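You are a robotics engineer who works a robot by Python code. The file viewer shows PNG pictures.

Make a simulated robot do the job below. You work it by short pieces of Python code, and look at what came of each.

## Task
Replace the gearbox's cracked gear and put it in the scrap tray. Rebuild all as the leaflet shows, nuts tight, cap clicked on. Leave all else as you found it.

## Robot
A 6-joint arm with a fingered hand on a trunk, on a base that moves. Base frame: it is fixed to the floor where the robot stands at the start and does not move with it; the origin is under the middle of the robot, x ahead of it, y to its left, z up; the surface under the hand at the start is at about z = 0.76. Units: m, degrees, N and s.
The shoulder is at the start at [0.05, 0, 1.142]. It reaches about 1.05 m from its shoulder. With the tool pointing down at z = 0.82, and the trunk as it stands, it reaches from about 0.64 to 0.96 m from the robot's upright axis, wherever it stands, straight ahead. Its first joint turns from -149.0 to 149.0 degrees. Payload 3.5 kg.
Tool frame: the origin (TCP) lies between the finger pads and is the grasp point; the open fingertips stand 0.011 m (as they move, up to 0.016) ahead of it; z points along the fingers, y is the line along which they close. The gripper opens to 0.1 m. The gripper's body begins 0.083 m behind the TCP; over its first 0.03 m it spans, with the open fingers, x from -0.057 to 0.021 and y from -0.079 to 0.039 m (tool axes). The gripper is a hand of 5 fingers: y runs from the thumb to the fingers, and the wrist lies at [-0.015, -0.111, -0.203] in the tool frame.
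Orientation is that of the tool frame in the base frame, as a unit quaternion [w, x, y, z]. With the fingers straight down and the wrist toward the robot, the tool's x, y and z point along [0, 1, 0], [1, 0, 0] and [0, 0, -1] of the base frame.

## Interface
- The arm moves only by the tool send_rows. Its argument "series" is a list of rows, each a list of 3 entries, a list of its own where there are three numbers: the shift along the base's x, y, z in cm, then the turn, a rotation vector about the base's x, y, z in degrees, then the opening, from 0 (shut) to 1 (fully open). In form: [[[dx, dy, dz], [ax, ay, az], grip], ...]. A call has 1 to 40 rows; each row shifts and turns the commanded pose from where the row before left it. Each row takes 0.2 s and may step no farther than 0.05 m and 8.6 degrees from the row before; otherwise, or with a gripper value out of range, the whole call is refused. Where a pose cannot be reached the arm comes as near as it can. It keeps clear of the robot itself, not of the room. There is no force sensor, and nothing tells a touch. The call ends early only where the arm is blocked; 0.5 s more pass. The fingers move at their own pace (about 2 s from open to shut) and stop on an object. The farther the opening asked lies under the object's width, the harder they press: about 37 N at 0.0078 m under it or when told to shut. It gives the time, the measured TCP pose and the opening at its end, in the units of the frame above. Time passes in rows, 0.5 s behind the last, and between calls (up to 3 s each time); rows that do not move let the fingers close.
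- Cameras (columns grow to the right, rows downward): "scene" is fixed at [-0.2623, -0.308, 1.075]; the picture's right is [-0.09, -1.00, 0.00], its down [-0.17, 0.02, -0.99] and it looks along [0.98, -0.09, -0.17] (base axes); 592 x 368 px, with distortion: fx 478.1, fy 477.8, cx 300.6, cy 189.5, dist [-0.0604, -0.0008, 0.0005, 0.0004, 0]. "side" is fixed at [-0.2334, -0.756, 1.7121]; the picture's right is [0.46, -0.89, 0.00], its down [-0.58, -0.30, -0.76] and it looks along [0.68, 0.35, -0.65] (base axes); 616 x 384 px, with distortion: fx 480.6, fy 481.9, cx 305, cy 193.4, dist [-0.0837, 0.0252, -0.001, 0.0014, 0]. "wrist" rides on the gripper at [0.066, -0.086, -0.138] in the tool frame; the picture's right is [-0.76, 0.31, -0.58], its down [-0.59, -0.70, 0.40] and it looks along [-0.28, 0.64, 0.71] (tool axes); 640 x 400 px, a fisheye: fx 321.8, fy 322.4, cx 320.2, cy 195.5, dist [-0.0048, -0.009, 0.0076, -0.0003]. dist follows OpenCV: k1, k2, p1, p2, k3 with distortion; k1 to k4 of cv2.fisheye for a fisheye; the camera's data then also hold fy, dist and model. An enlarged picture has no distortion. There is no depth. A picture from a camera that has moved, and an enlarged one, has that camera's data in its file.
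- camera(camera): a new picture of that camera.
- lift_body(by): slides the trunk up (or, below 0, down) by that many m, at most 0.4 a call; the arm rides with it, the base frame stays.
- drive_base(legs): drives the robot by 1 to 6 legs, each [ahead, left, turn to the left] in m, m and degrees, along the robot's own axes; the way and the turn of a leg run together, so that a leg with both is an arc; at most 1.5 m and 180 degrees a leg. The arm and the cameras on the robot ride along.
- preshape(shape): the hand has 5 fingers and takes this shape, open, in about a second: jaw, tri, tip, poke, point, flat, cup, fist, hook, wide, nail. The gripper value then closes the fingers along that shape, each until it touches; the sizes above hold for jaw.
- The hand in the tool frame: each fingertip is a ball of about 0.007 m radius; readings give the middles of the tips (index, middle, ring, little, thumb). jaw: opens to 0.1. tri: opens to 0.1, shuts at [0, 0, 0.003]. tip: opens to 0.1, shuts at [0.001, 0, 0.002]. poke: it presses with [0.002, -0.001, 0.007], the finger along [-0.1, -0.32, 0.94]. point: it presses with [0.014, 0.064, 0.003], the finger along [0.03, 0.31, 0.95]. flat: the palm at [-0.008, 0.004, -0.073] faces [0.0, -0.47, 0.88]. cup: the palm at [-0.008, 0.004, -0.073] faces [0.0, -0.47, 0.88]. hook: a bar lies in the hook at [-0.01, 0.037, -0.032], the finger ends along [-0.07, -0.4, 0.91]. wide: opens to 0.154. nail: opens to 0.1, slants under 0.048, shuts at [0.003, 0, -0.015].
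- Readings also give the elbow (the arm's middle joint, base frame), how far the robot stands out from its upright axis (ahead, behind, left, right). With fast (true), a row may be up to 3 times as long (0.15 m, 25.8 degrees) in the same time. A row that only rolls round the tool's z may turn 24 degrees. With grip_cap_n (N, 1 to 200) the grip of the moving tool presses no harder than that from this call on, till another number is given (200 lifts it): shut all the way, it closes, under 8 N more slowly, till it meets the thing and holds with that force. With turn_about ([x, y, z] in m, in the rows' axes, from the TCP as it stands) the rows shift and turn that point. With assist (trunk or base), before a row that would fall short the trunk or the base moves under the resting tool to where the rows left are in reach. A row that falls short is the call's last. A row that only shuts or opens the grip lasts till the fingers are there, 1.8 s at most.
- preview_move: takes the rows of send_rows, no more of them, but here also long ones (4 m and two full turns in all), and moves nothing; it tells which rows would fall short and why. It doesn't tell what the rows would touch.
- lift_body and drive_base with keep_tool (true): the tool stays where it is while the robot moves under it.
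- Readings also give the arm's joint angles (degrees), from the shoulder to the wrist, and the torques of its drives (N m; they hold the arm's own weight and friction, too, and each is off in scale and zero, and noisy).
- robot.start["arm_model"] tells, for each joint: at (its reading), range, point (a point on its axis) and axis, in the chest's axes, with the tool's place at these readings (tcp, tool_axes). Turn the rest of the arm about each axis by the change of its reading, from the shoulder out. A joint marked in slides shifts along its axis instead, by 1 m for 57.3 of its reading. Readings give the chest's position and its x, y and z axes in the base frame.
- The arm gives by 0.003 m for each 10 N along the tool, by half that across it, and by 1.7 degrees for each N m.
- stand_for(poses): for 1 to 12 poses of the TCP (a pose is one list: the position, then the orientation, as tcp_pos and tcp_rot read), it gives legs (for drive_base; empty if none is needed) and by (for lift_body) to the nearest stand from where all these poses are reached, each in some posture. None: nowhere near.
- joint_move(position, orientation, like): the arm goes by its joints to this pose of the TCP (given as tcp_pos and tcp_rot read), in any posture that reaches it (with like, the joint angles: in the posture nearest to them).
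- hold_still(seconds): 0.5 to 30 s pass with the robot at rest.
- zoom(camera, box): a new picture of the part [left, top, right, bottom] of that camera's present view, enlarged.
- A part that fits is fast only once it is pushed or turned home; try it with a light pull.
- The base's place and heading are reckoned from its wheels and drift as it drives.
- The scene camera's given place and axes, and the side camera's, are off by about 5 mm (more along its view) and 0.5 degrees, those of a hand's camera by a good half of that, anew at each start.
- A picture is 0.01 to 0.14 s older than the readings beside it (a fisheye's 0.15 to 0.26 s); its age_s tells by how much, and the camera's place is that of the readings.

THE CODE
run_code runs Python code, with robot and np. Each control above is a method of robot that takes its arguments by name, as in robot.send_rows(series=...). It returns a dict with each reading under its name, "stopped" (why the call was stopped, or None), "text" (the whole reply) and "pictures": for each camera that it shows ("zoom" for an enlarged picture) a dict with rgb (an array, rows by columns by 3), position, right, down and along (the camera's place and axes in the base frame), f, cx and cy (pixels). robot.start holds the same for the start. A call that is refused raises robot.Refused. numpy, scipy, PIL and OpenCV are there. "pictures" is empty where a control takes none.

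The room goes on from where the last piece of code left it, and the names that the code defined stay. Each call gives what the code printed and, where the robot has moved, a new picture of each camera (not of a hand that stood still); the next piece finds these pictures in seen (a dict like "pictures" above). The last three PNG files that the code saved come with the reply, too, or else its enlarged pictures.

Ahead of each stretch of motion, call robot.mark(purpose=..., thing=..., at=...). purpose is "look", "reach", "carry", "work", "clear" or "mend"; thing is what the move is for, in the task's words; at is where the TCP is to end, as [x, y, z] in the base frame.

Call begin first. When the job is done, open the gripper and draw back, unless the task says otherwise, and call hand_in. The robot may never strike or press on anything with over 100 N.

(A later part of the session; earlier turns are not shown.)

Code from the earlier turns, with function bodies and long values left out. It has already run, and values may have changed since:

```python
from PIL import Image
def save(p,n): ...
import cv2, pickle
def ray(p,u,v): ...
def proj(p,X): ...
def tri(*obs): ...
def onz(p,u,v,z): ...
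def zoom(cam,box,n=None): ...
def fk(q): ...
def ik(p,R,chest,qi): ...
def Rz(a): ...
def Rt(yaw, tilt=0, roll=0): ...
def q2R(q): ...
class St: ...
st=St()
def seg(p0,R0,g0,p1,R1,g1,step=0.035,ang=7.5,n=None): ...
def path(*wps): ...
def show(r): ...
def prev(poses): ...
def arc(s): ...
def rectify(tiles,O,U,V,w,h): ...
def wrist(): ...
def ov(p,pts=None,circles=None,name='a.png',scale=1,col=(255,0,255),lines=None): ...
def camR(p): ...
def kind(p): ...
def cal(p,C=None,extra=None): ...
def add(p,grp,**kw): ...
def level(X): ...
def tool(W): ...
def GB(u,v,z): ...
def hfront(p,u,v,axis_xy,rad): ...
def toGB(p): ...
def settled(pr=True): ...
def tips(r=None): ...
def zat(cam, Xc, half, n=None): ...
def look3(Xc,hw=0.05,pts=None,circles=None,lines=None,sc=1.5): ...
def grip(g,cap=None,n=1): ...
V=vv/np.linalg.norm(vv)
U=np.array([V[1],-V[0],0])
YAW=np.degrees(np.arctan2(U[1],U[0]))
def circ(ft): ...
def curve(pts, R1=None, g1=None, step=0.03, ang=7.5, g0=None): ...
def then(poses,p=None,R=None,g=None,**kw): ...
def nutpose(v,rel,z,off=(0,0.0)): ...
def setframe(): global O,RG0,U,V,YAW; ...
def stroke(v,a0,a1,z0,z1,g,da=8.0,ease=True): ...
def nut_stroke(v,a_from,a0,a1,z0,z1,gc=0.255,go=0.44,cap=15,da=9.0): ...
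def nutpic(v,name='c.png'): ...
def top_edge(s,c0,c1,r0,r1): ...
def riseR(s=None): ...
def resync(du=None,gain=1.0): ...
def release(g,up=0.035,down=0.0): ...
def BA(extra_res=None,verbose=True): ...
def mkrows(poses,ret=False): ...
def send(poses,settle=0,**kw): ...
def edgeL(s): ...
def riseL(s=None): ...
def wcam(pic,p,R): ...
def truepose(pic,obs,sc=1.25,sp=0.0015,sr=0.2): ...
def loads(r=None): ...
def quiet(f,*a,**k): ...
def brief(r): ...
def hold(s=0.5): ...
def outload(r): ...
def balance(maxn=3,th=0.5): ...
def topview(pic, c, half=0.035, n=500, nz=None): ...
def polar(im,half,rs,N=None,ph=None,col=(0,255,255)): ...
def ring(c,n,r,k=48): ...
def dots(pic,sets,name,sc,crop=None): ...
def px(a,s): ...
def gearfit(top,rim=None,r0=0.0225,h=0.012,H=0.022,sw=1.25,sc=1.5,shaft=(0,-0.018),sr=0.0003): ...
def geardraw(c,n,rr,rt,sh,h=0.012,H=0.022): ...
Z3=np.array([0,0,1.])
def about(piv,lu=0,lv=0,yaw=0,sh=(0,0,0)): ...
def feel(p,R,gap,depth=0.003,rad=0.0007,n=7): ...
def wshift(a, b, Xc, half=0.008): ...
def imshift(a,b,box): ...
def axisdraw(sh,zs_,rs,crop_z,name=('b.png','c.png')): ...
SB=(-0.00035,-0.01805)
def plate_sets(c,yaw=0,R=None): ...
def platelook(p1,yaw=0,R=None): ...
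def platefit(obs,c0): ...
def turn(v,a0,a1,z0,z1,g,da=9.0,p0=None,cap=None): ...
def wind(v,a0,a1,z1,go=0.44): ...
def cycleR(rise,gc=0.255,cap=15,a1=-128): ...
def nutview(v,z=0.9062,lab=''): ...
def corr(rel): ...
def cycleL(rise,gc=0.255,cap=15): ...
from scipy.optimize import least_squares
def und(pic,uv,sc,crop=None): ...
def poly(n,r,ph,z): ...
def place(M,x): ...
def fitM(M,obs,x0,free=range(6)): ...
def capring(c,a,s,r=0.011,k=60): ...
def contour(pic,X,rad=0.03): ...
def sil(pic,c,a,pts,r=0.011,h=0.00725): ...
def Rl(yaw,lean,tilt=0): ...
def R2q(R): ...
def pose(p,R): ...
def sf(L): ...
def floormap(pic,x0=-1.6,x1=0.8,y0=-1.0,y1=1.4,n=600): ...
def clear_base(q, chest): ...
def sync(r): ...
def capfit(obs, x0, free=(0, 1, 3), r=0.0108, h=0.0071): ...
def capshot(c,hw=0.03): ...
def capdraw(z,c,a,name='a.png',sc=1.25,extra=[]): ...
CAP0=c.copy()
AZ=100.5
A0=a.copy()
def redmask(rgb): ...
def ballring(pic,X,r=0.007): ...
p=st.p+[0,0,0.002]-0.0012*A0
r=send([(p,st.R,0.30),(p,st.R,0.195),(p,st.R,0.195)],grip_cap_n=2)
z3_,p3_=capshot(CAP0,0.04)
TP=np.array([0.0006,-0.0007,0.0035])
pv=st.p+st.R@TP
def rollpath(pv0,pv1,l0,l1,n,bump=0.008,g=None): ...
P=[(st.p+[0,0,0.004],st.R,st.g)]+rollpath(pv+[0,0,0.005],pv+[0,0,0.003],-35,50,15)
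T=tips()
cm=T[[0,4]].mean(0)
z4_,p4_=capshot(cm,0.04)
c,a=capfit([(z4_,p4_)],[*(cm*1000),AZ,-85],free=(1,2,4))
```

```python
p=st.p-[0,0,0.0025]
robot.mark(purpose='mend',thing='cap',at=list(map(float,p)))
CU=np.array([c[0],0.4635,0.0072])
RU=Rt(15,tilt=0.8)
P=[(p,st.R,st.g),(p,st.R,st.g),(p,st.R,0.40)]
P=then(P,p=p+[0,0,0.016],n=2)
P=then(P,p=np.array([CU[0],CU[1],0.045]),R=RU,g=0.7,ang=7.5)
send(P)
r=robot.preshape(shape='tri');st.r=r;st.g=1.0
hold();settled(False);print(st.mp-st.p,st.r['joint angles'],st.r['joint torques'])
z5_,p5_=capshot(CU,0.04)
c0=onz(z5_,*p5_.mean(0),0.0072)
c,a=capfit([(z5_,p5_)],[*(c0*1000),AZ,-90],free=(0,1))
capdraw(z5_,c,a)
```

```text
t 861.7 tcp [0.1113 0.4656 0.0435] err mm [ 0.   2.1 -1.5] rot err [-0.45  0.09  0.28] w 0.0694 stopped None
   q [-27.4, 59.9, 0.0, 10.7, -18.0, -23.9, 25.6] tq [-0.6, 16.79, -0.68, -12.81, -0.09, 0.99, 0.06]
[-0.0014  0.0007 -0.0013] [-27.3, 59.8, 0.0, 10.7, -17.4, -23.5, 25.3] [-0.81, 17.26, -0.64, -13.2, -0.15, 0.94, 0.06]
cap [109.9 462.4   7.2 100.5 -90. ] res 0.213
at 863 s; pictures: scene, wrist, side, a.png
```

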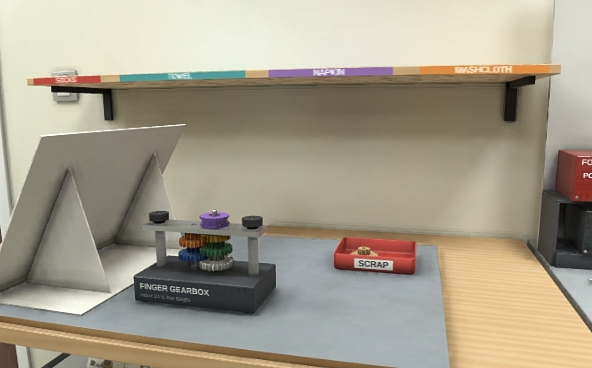

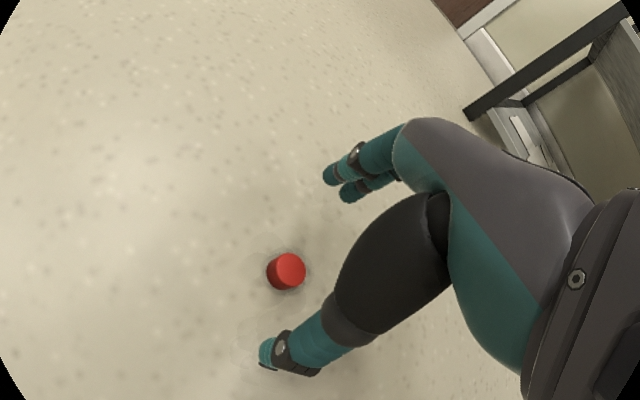

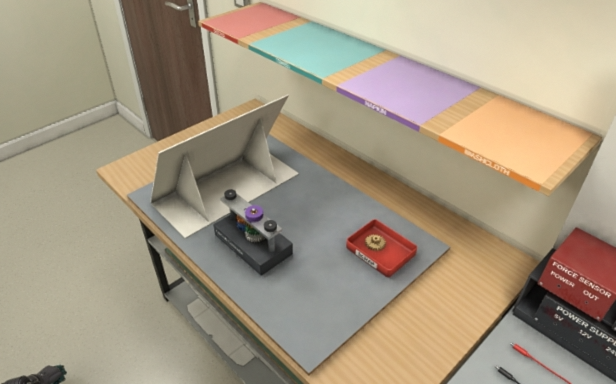

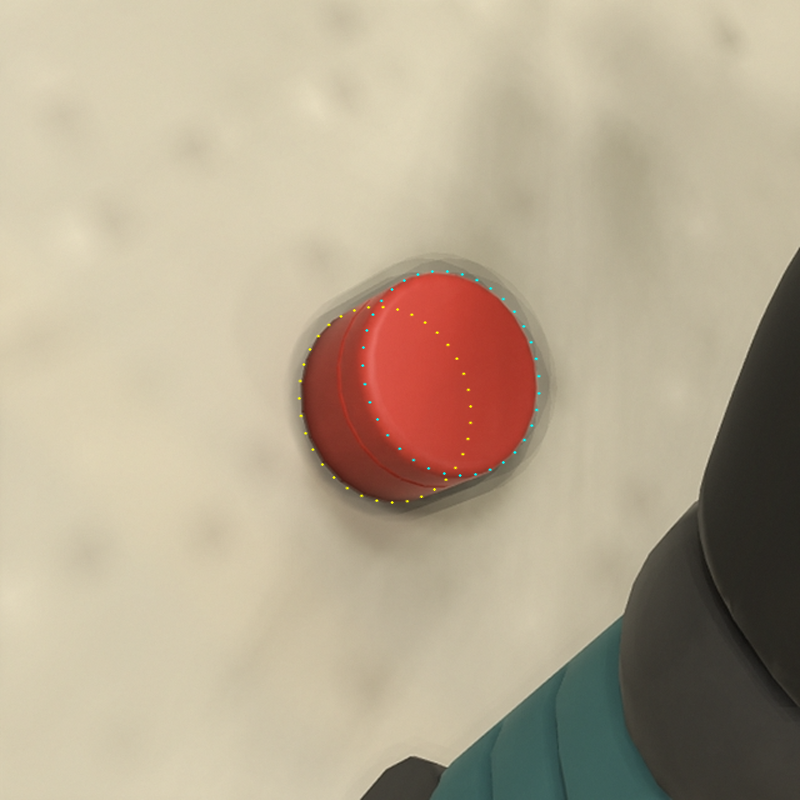

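```python
CU=c.copy();off=np.array([-0.0007,0.0014,-0.0014])
pg=np.array([CU[0],CU[1],0.0126])+0.001*RU[:,1]*[1,1,0]-off+[0.0005,0.0006,0]
robot.mark(purpose='mend',thing='cap',at=list(map(float,pg)))
P=path(dict(p=pg+[0,0,0.008],g=0.42,n=5),dict(p=pg,g=0.36,n=3))
send(P,settle=1)
hold();settled(False);T=tips();print(st.mp-st.p,st.r['fingertips'],st.r['width'],st.r['joint torques'])
z6_,p6_=capshot(CU,0.04)
c,a=capfit([(z6_,p6_)],[*(CU*1000),AZ,-90],free=(0,1))
print('cap in tool',((c-st.mp)@st.mR*1000).round(1),'tips z',T[[0,1,4],2])
capdraw(z6_,c,a,extra=[(ballring(z6_,T[i]),(255,255,255)) for i in (0,1,4)])
```

```text
t 865.4 tcp [0.1118 0.4637 0.0131] err mm [-0.3  1.9 -0.9] rot err [0.21 0.01 0.12] w 0.0374 stopped None
   q [-27.2, 57.6, 0.0, 11.6, -18.9, -21.4, 26.8] tq [-0.61, 17.53, -0.68, -13.48, -0.09, 0.9, 0.01]
[-0.002   0.0021 -0.0006] [[0.0084, 0.0251, 0.0041], [-0.0089, 0.0252, 0.0038], [-0.0243, -0.017, -0.0418], [-0.0329, -0.0159, -0.0477], [0.0001, -0.0263, 0.003]] 0.035 [-0.69, 17.63, -0.71, -13.96, -0.05, 0.87, 0.01]
cap [109.6 463.2   7.2 100.5 -90. ] res 0.232
cap in tool [-0.6 -0.8  6.2] tips z [0.0097 0.01   0.0101]
at 866 s; pictures: scene, wrist, side, a.png
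```

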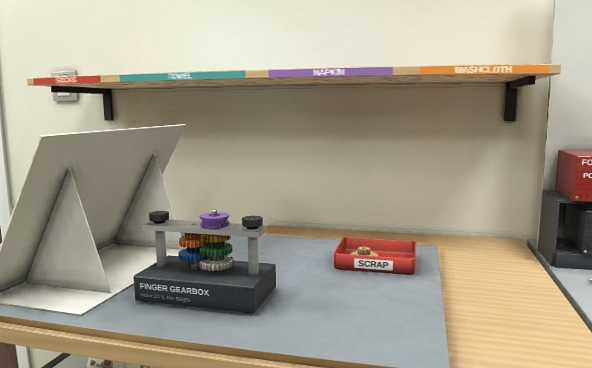

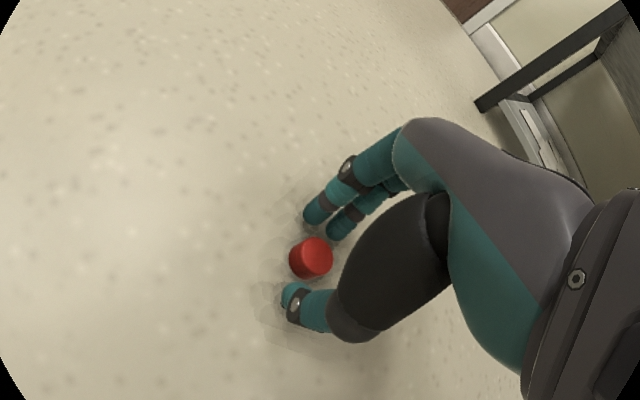

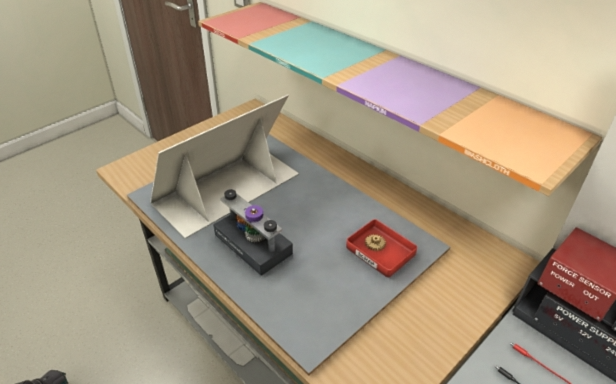

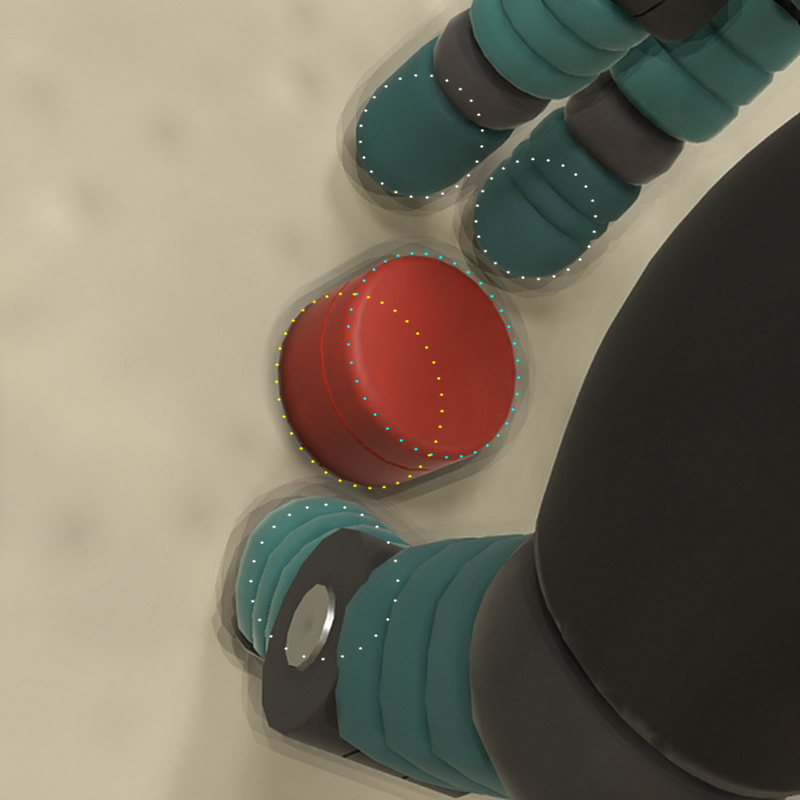

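```python
p=st.p-[0,0,0.0012]
r=send([(p,st.R,0.28),(p,st.R,0.175),(p,st.R,0.175)],grip_cap_n=2.5);print(r['fingertips'])
settled(False)
z7_,p7_=capshot(CU,0.04)
c,a=capfit([(z7_,p7_)],[*(CU*1000),AZ,-90],free=(0,1));print('cap in tool',((c-st.mp)@st.mR*1000).round(1))
W_a=zoom('wrist',[270,210,360,300])
if 0.016<r['width']<0.023:
    r=send(path(dict(p=st.p+[0,0,0.024],n=3)));print(r['fingertips'])
    hold();W_b=zoom('wrist',[270,210,360,300]);print(st.r['width'],st.r['fingertips'])
    Image.fromarray(np.hstack([W_a['rgb'],W_b['rgb']])).save('a.png')
```

```text
t 867.4 tcp [0.1114 0.4639 0.0121] err mm [-0.7  2.1 -0.7] rot err [ 0.12  0.08 -0.04] w 0.0194 stopped None
   q [-27.2, 57.6, 0.0, 11.7, -18.7, -21.6, 26.6] tq [-0.42, 16.4, -0.67, -12.18, -0.16, 0.84, -0.01]
[[0.0093, 0.0146, 0.0037], [-0.0085, 0.0162, 0.0028], [-0.0238, -0.0175, -0.0475], [-0.0327, -0.0157, -0.0535], [0.0003, -0.0178, 0.0029]]
cap [112.2 462.1   7.2 100.5 -90. ] res 1.035
cap in tool [-0.7  0.1  5.1]
t 868.5 tcp [0.1115 0.4638 0.0345] err mm [-0.6  2.  -2.3] rot err [ 0.12  0.08 -0.04] w 0.0162 stopped None
   q [-27.2, 59.2, 0.0, 11.0, -17.6, -23.0, 25.4] tq [-0.9, 17.84, -0.62, -13.35, -0.09, 0.85, 0.02]
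[[0.0084, 0.0129, 0.0048], [-0.0091, 0.0148, 0.0046], [-0.0231, -0.0177, -0.045], [-0.0328, -0.0172, -0.0514], [0.0003, -0.0178, 0.0029]]
0.0164 [[0.0084, 0.0129, 0.0048], [-0.0091, 0.0148, 0.0046], [-0.0233, -0.0182, -0.0442], [-0.0335, -0.017, -0.0517], [0.0003, -0.0178, 0.0029]]
at 869 s; pictures: scene, wrist, side, a.png
```

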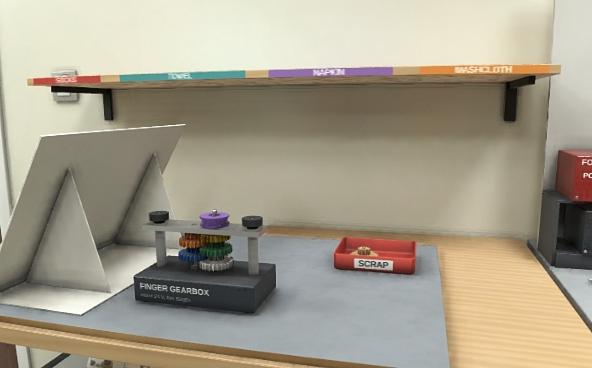

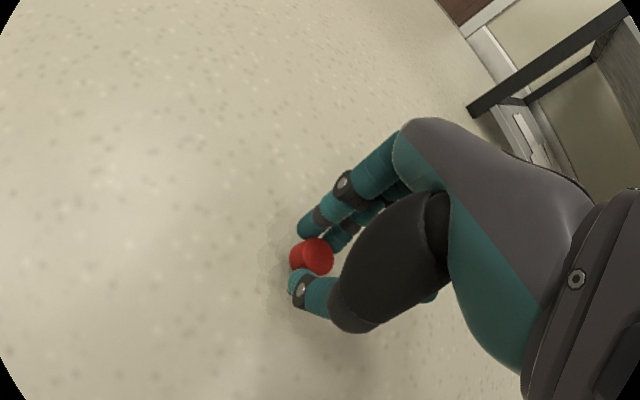

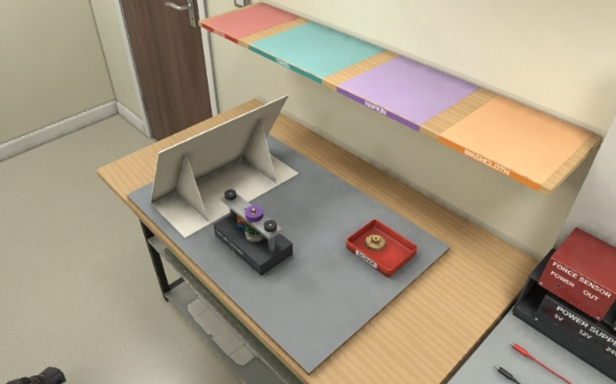

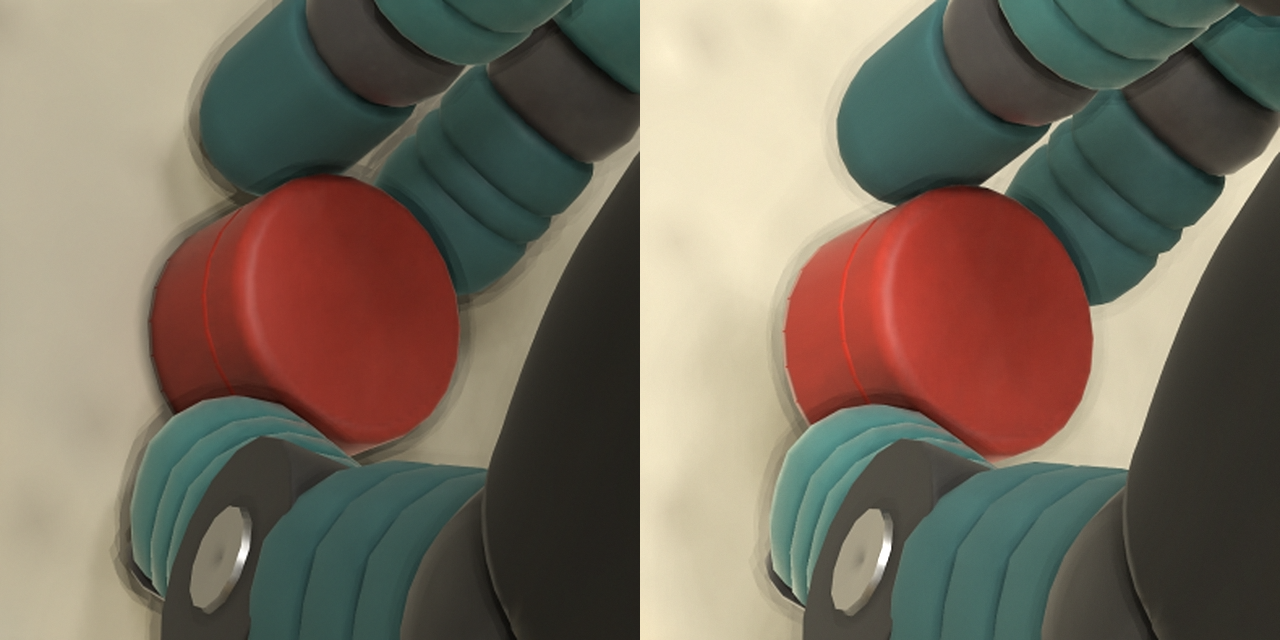

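```python
hold(3);W_c=zoom('wrist',[270,210,360,300]);print(st.r['width'],st.r['fingertips'])
d=np.abs(W_c['rgb'].astype(int)-W_b['rgb'].astype(int)).sum(2).clip(0,255).astype(np.uint8)
Image.fromarray(np.hstack([W_c['rgb'],np.dstack([d]*3)])).save('a.png')
for w in (W_a,W_b,W_c):
    m=redmask(w['rgb']);ys,xs=np.nonzero(m);print(m.sum(),xs.mean().round(1),ys.mean().round(1),xs.min(),xs.max(),ys.min(),ys.max())
```

```text
0.0164 [[0.0084, 0.0129, 0.0048], [-0.0091, 0.0148, 0.0046], [-0.0233, -0.0182, -0.0442], [-0.0335, -0.017, -0.0517], [0.0003, -0.0178, 0.0029]]
62493 311.9 311.1 149 460 94 453
62038 305.3 320.7 143 452 113 461
62007 305.4 320.6 143 452 113 461
at 872 s; pictures: scene, wrist, side, a.png
```

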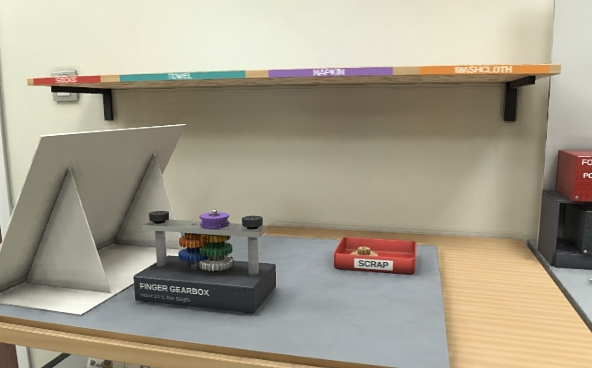

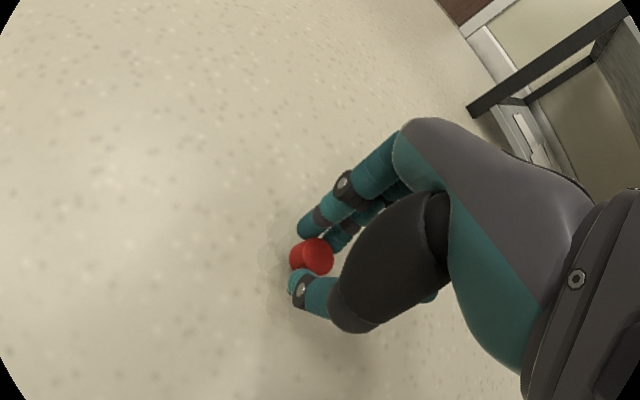

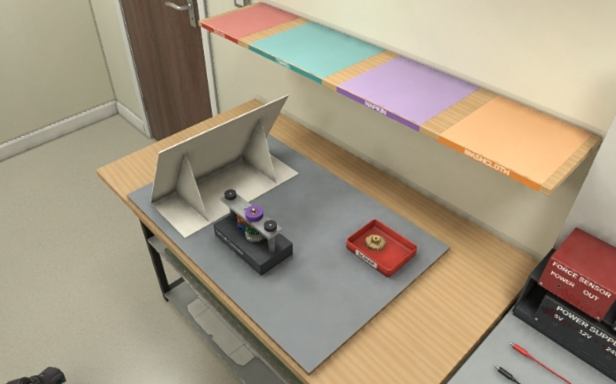

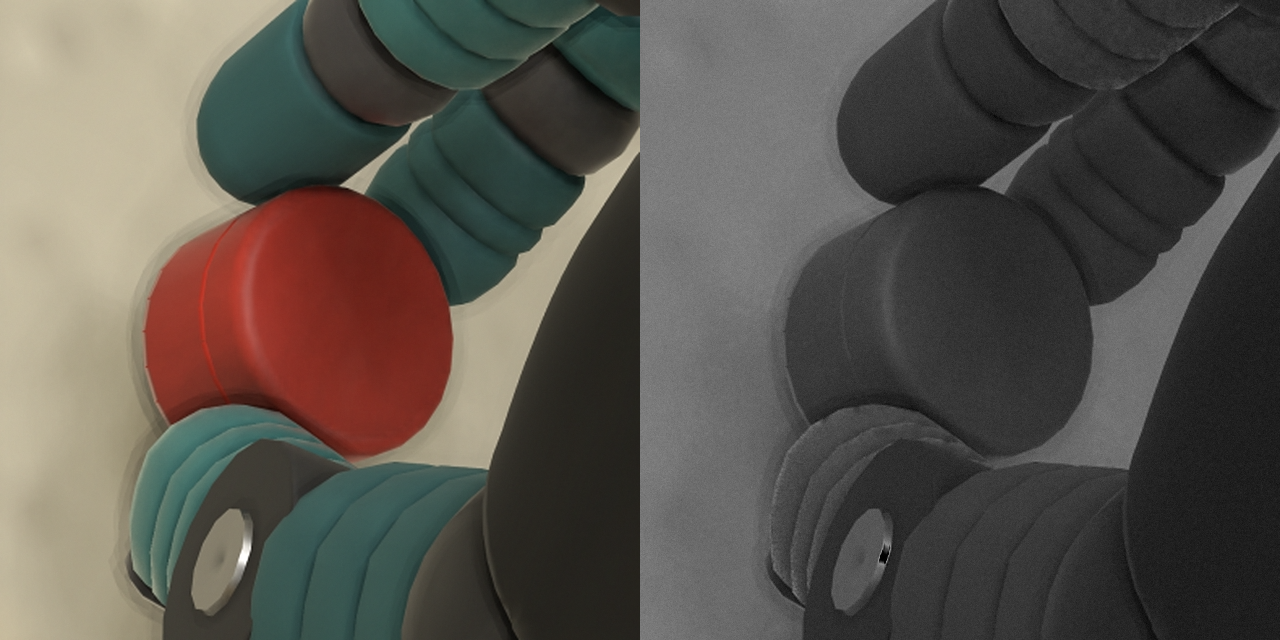

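```python
robot.mark(purpose='carry',thing='cap',at=list(map(float,GB(SB[0],SB[1],0.92))))
def capchk():
    w=zoom('wrist',[270,210,360,300]);m=redmask(w['rgb']);ys,xs=np.nonzero(m);print('cap px',m.sum(),xs.mean().round(1),ys.mean().round(1),'w',st.r['width']);return w
r=robot.lift_body(by=0.4);sync(r);assert not r['stopped'];capchk()
r=robot.lift_body(by=0.16);sync(r);assert not r['stopped'];capchk();print(r['tcp_pos'],r['chest position'])
RC=Rt(YAW+5,tilt=0.8)
pt=GB(SB[0],SB[1],0.97)+np.array([-0.383,0.162,0])
P=curve([np.array([0.10,0.25,0.86]),pt],R1=RC,step=0.04);print(len(P),pt)
send(P)
w=capchk();save(w,'a.png');print(st.r['robot x, y, heading'])
```

```text
cap px 62099 305.2 320.4 w 0.0164
cap px 62119 305.2 320.5 w 0.0164
[0.1106, 0.4642, 0.5922] [-0.5611, 0.1641, 1.1405]
22 [ 0.1088 -0.0834  0.97  ]
t 884.6 tcp [ 0.1099 -0.0836  0.972 ] err mm [ 1.1 -0.2  2. ] rot err [ 0.1  -0.03  0.23] w 0.0162 stopped None
   q [24.0, 93.3, 0.0, 4.5, 7.9, -56.2, -12.6] tq [-1.29, 17.3, -0.55, 1.37, 0.1, 1.01, 0.11]
cap px 71946 276.1 317.2 w 0.0162
[-0.5603, 0.1617, -0.3]
at 885 s; pictures: scene, wrist, side, a.png
```

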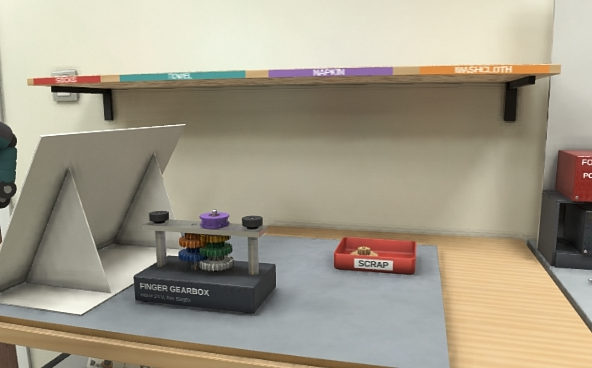

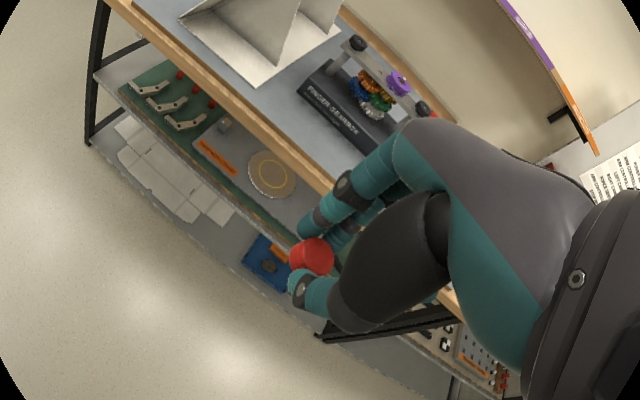

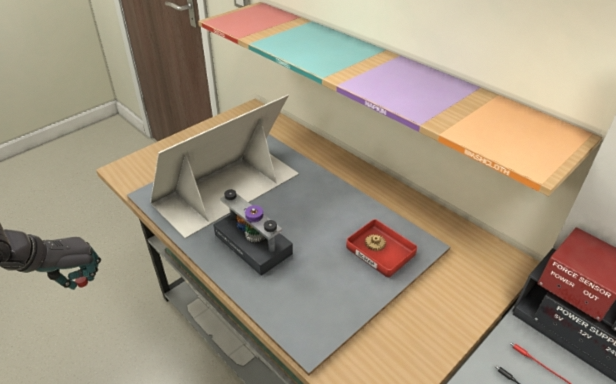

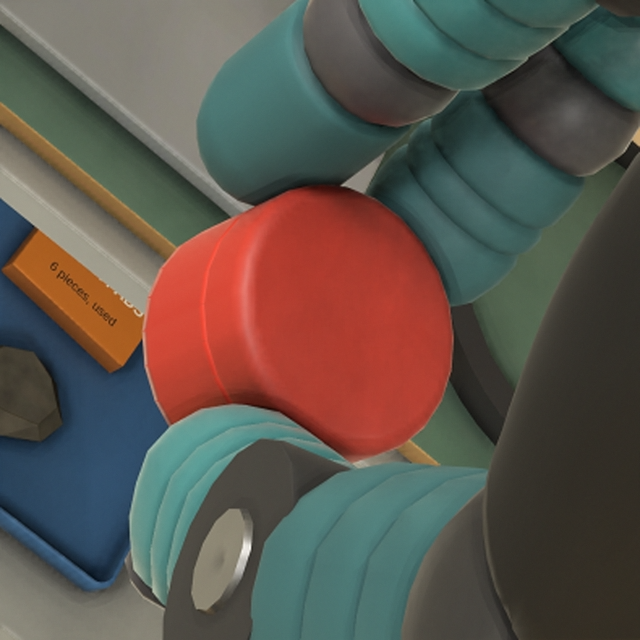

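```python
r=robot.drive_base(legs=[[0.384,-0.16,0]]);sync(r);print(r['stopped'],r['robot x, y, heading'],toGB(st.p),r['joint angles'],r['chest axes'])
hold();settled();w=capchk()
X=GB(SB[0],SB[1],0.94)
look3(X,0.06)
cc=st.mp+st.mR@np.array([-0.0003,-0.0015,0.0055])
ps=contour(st.zs,cc,0.03);pd=contour(st.zd,cc,0.03)
cr=(X,450,450)
sets=[(capring(cc,-Z3,-0.0071,0.0108,36),(0,255,255)),(capring(cc,-Z3,0.0071,0.0108,36),(255,255,0)),(ring(GB(SB[0],SB[1],0.915),Z3,0.004,20),(0,255,255)),(ring(GB(SB[0],SB[1],0.9068),Z3,0.0229,48),(0,255,255))]
dots(st.zw,sets,'a.png',1.25);dots(st.zs,sets,'b.png',3,cr);dots(st.zd,sets,'c.png',4,cr)
```

```text
None [-0.1896, 0.0016, -1.1] [-0.0075 -0.0293  0.9708] [24.0, 93.3, 0.0, 4.4, 7.8, -56.2, -12.6] [[0.9998, -0.0207, -0.0012], [0.0207, 0.9998, 0.0006], [0.0012, -0.0006, 1.0]]
settled GB [-0.0108 -0.0291  0.9707] err(u,v,z) mm [-3.3  0.1 -0.1] rot err [-0.02 -0.15  0.1 ]
cap px 63960 298.7 321.7 w 0.0162
at 888 s; pictures: scene, wrist, side, a.png, b.png, c.png
```

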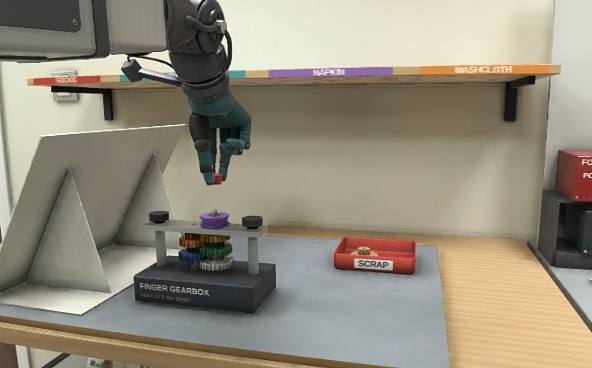

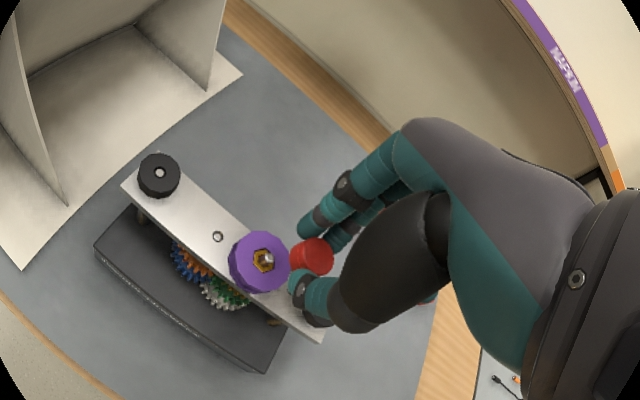

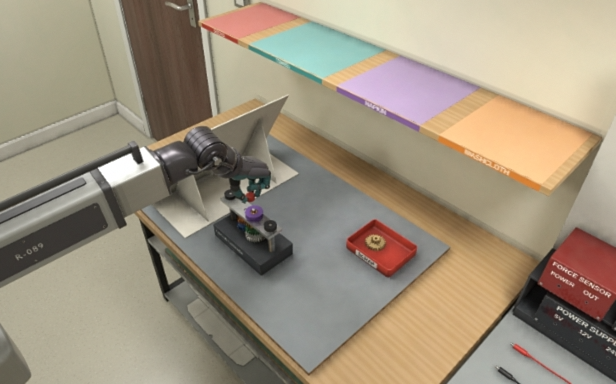

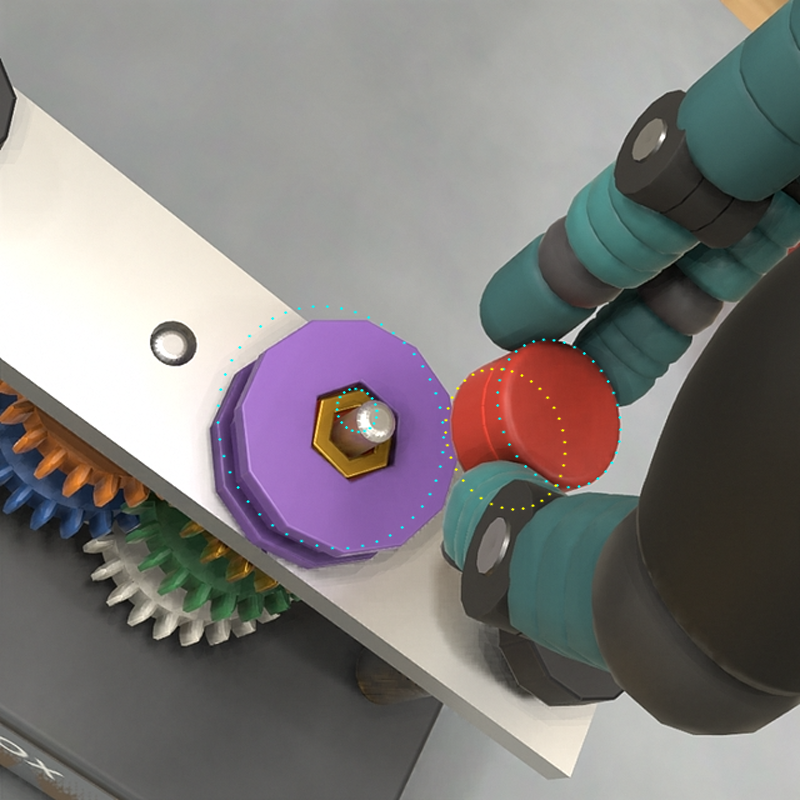

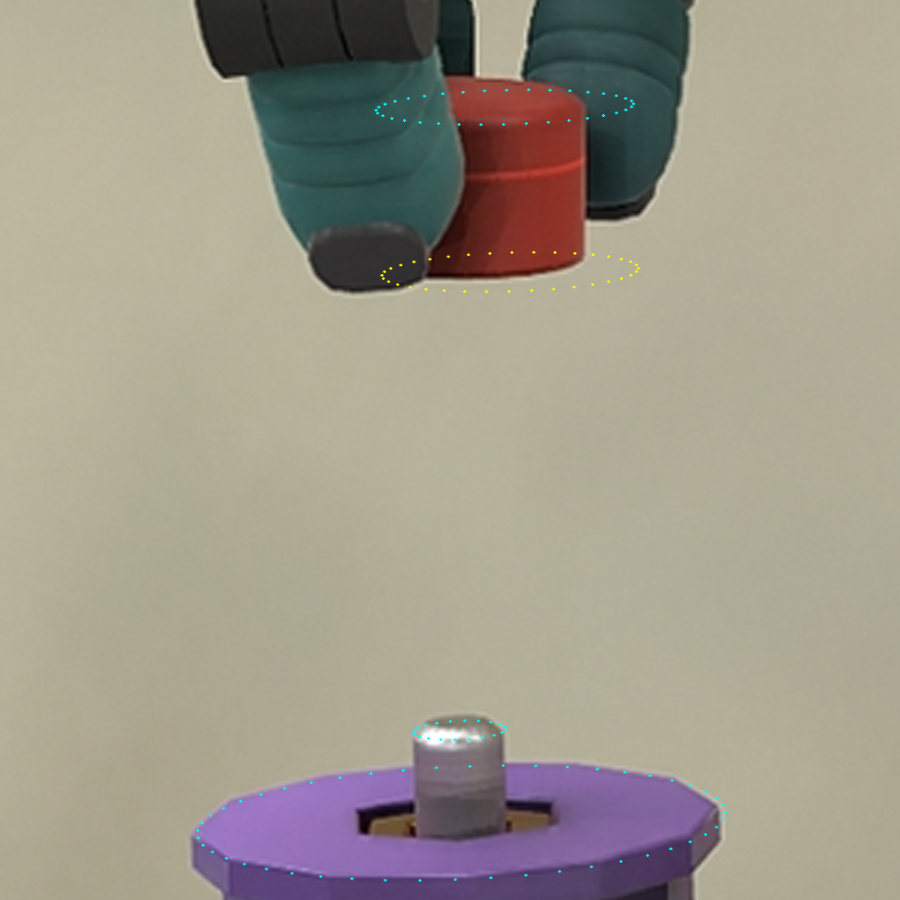

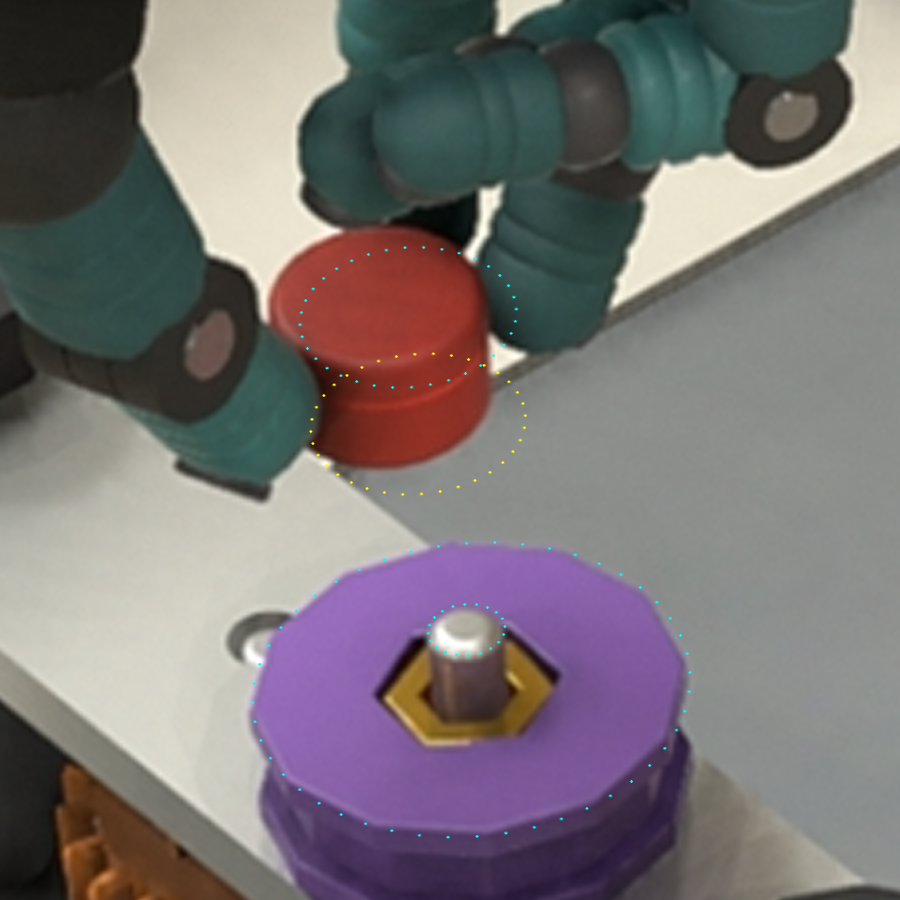

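```python
def subcont(pic,sc,cr,guess,R=7):
    # snap picked points to the red outline
    m=redmask(pic['rgb']).astype(np.uint8);cs,_=cv2.findContours(m,cv2.RETR_EXTERNAL,cv2.CHAIN_APPROX_NONE);C=np.vstack([c[:,0] for c in cs]).astype(float)
    return np.array([und(pic,g,sc,cr) for g in guess])
def capfit2(obs,seams,x0,r=0.011,h=0.0071):
    def unp(x):
        a=-(Z3+np.radians(x[3])*U+np.radians(x[4])*V);a/=np.linalg.norm(a);return GB(*(x[:3]/1000)),a
    def model(c,a):
        return np.r_[capring(c,a,-h,r-0.0012,90),capring(c,a,-h+0.0004,r-0.0004,90),capring(c,a,-h+0.0012,r,90),capring(c,a,h-0.0004,r,90),capring(c,a,h,r-0.0004,90)]
    def f(x):
        c,a=unp(x);out=[]
        for p,q in obs:
            k=np.linalg.norm(c-p['position'])/p['f']*1000
            Pm=proj(p,model(c,a));hull=Pm[cv2.convexHull(Pm.astype(np.float32),returnPoints=False)[:,0]]
            e=np.roll(hull,-1,0)-hull;n=np.c_[e[:,1],-e[:,0]];n/=np.linalg.norm(n,axis=1)[:,None]
            n*=np.sign(((hull-hull.mean(0))*n).sum(1))[:,None]
            out+=list((((q[:,None]-hull[None])*n[None]).sum(2)).max(1)*k)
        for p,q in seams:
            k=np.linalg.norm(c-p['position'])/p['f']*1000;Rg=capring(c,a,-h+0.005,r,1500);Rg=Rg[((Rg-c)@(p['position']-c))>-0.002*np.linalg.norm(p['position']-c)];Pm=proj(p,Rg)
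            out+=list(np.linalg.norm(q[:,None]-Pm[None],axis=2).min(1)*k*0.7)
        return np.array(out)
    s=least_squares(f,x0,diff_step=None,jac=lambda x:np.array([(f(x+d)-f(x-d))/0.2 for d in np.eye(5)*0.1]).T,loss='soft_l1',f_scale=0.15)
    print('cap u,v,z,lean_u,lean_v',s.x.round(2),'res',f(s.x).round(2));return s.x,*unp(s.x)
qs=subcont(st.zs,3,cr,[(584,115),(585,180),(585,250),(435,277),(480,277),(540,272),(575,264),(450,75),(500,78),(550,87),(576,97)])
ss=subcont(st.zs,3,cr,[(578,162),(530,173),(470,177)])
qd=subcont(st.zd,4,cr,[(270,305),(285,262),(330,236),(380,226),(430,232),(470,256),(489,340),(491,390),(470,432),(430,458),(380,467),(330,458)])
sd_=subcont(st.zd,4,cr,[(330,399),(380,408),(430,398),(470,371)])
qw=subcont(st.zw,1.25,None,[(452,415),(461,387),(490,364),(520,346),(548,340),(585,352),(611,385),(619,425),(605,466),(580,486)])
x0=np.r_[toGB(cc)*1000+[0,4,1],0,0]
xf,c,a=capfit2([(st.zs,qs),(st.zd,qd)],[(st.zs,ss),(st.zd,sd_)],x0)
# the same with the wrist view, shifted by the odometry's drift
dr=c-cc;print('drift',toGB(c)-toGB(cc))
sets=[(capring(c,a,-0.0071,0.011,36),(0,255,255)),(capring(c,a,-0.0021,0.011,36),(255,255,255)),(capring(c,a,0.0071,0.011,36),(255,255,0))]
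dots(st.zs,sets,'b.png',5,(c,400,300));dots(st.zd,sets,'c.png',7,(c,400,300))
cW,aW=capfit([(st.zw,qw)],[*(cc*1000),0,-89],free=(0,1),r=0.011)
```

```text
cap u,v,z,lean_u,lean_v [-12.83 -25.14 966.29   0.47  -3.69] res [-0.39 -0.12  0.08 -0.09 -0.19 -0.31 -0.19  0.06  0.05 -0.1  -0.13 -0.23  0.   -0.38 -0.26 -0.02  0.14 -0.02  0.05 -0.15 -0.03 -0.02 -0.14  0.06
  0.14  0.29  0.15  0.32  0.26  0.1 ]
drift [-0.0006  0.0044  0.0011]
cap [ 477.  -252.4  965.2    0.   -89. ] res 0.335
at 888 s; pictures: b.png, c.png
```

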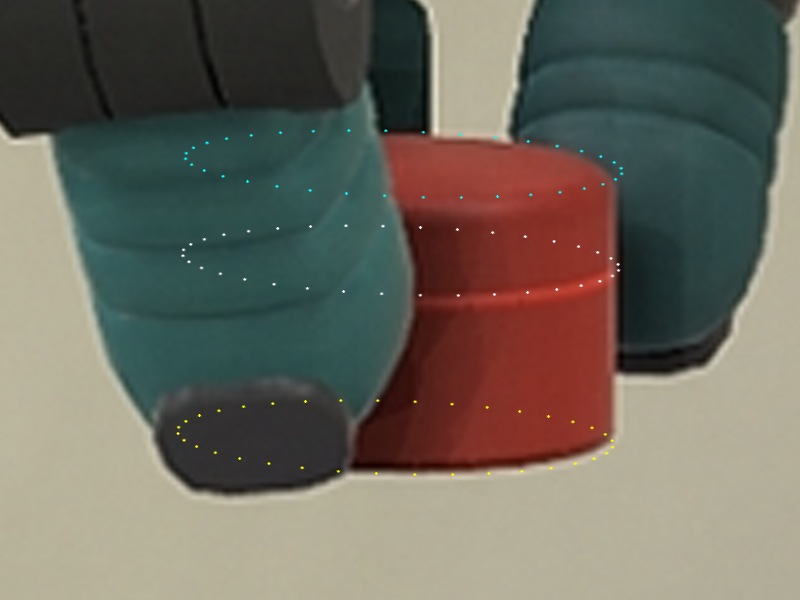

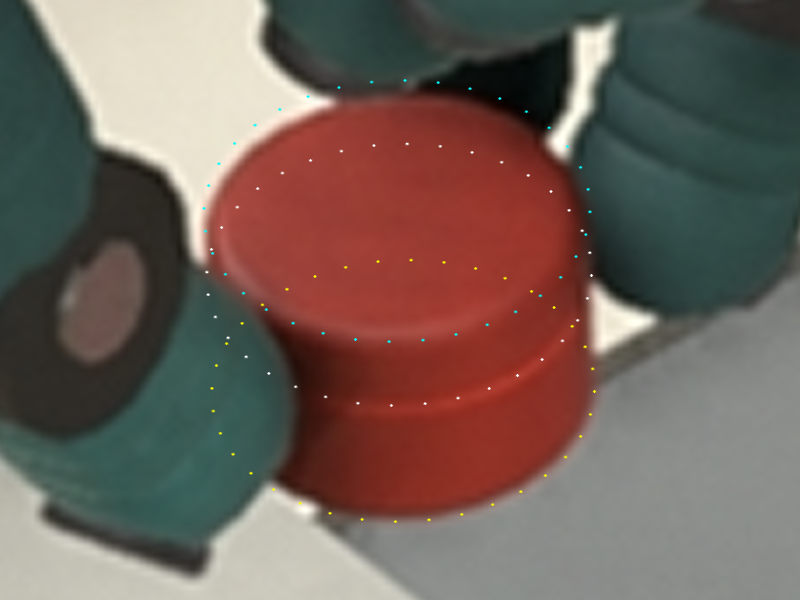

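```python
robot.mark(purpose='carry',thing='cap',at=list(map(float,GB(SB[0],SB[1],0.922))))
sh=np.array([SB[0],SB[1],0.926])-xf[:3]/1000
p,R=about(c,-0.3,3.0,0,sh+[0.0012,0,0])
P=curve([p+[0,0,0.018],p],R1=R,step=0.012)
send(P,settle=1)
hold();settled();brief(st.r);st.rel=(st.mp.copy(),)
X=GB(SB[0],SB[1],0.92)
look3(X,0.04)
def capover(z,X,lean=(0,0),duv=(0,0)):
    c=GB(SB[0]+duv[0],SB[1]+duv[1],z);a=-(Z3+np.radians(lean[0])*U+np.radians(lean[1])*V)
    sets=[(capring(c,a,-0.007,0.011,36),(0,255,255)),(capring(c,a,-0.002,0.011,36),(255,255,255)),(capring(c,a,0.007,0.011,36),(255,255,0)),(ring(GB(SB[0],SB[1],0.9143),Z3,0.004,20),(0,255,255))]
    dots(st.zs,sets,'b.png',5,(X,450,400));dots(st.zd,sets,'c.png',7,(X,450,400))
capover(0.926,X)
```

```text
t 889.8 tcp [ 0.4956 -0.2492  0.9295] err mm [-1.1  2.  -1.2] rot err [ 0.15 -0.12  0.05] w 0.0162 stopped None
   q [22.0, 89.2, 0.0, 5.1, 3.8, -51.4, -10.8] tq [-1.0, 17.18, -0.66, -0.3, 0.02, 1.05, 0.1]
settled GB [ 0.0028 -0.0205  0.931 ] err(u,v,z) mm [-3.3  1.4  0.3] rot err [ 0.05 -0.06  0.08]
t 890.3 w 0.0162 y [ 12.9  14.8 -18.2 -17.  -17.8] x [ 8.4 -9.1  0.3] z [  4.8   4.6 -44.2   2.9] c [-1.9 -0.8] R 17.2   push on hand: out 0.0 N, left 0.0 N, J2 17.3
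at 890 s; pictures: scene, wrist, side, a.png, b.png, c.png
```

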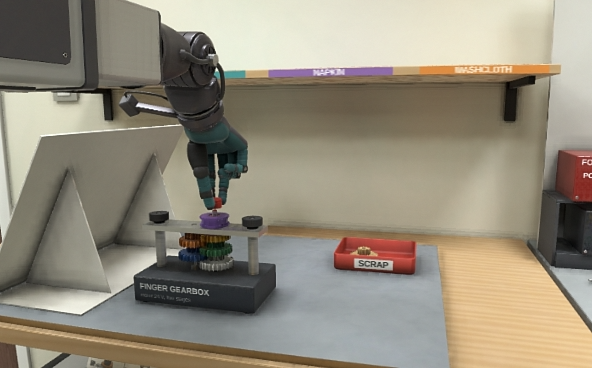

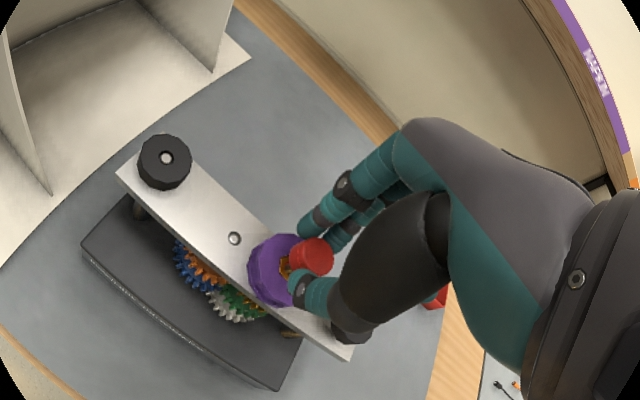

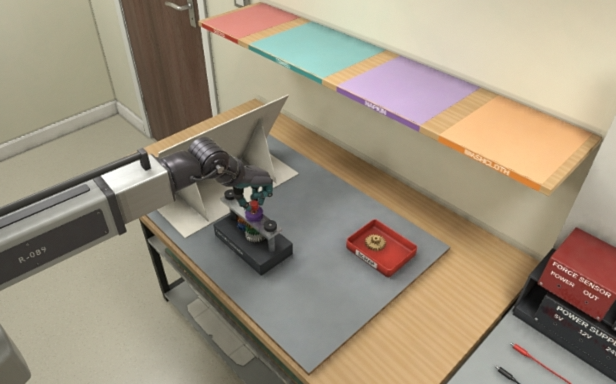

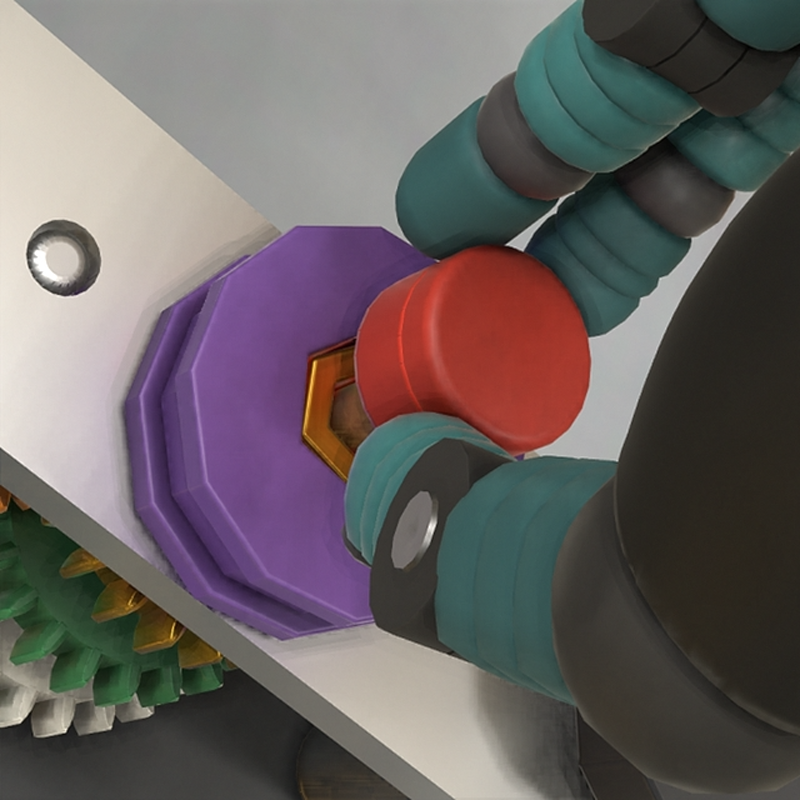

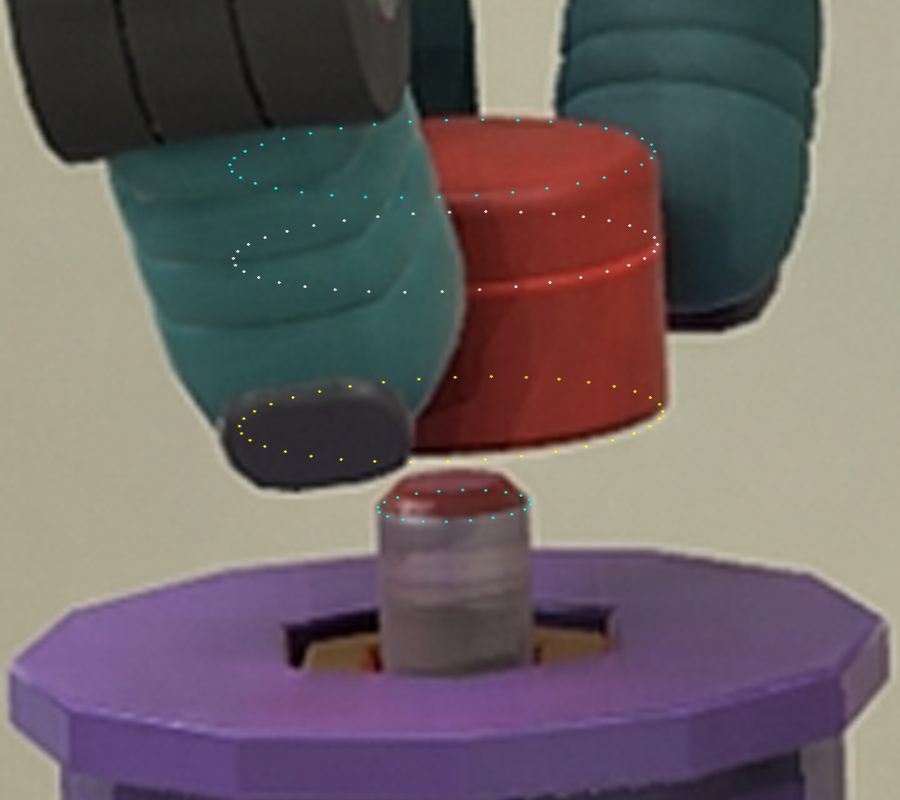

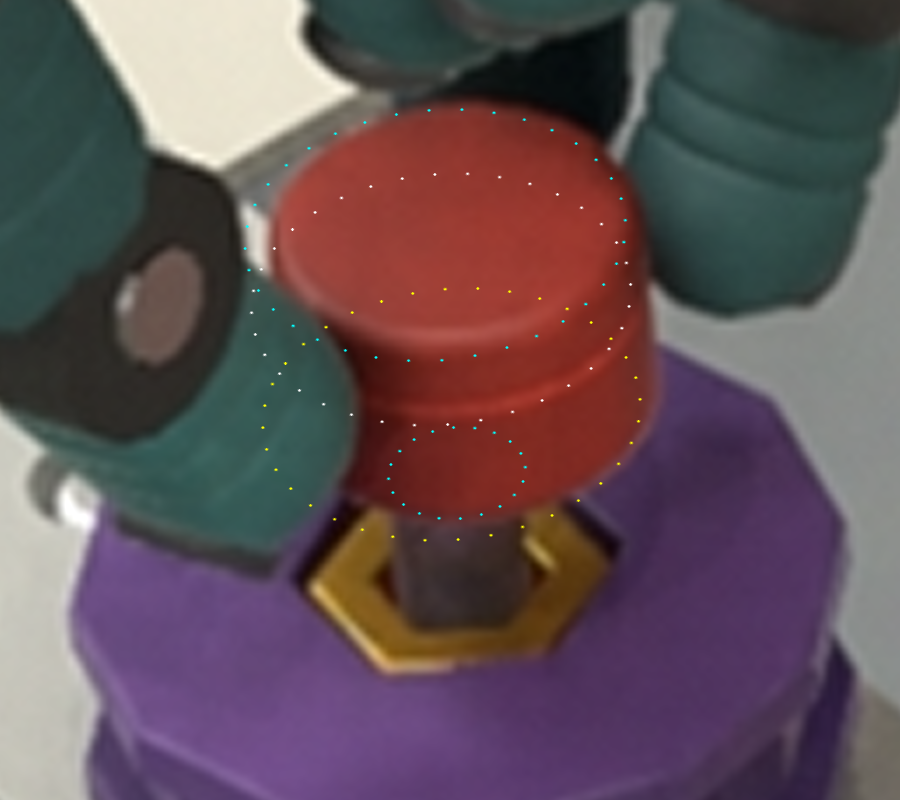

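```python
p=st.p-0.0020*U-0.0004*V-[0,0,0.0018]
send([(p,st.R,st.g)],settle=1)
hold();settled();brief(st.r)
look3(X,0.04);capover(0.9245,X)
```

```text
t 890.7 tcp [ 0.4931 -0.2496  0.9294] err mm [-1.6  1.3  0.5] rot err [ 0.15 -0.12  0.05] w 0.0162 stopped None
   q [22.0, 89.0, 0.0, 5.0, 3.8, -51.2, -10.9] tq [-0.71, 16.93, -0.57, 0.03, 0.11, 1.04, 0.02]
settled GB [ 0.0021 -0.0218  0.9296] err(u,v,z) mm [-2.1  0.5  0.7] rot err [0.05 0.01 0.02]
t 891.2 w 0.0162 y [ 12.9  14.8 -18.2 -17.  -17.8] x [ 8.4 -9.1  0.3] z [  4.8   4.6 -44.2   2.9] c [-1.9 -0.8] R 17.2   push on hand: out -0.0 N, left -0.2 N, J2 17.2
at 891 s; pictures: scene, wrist, side, a.png, b.png, c.png
```

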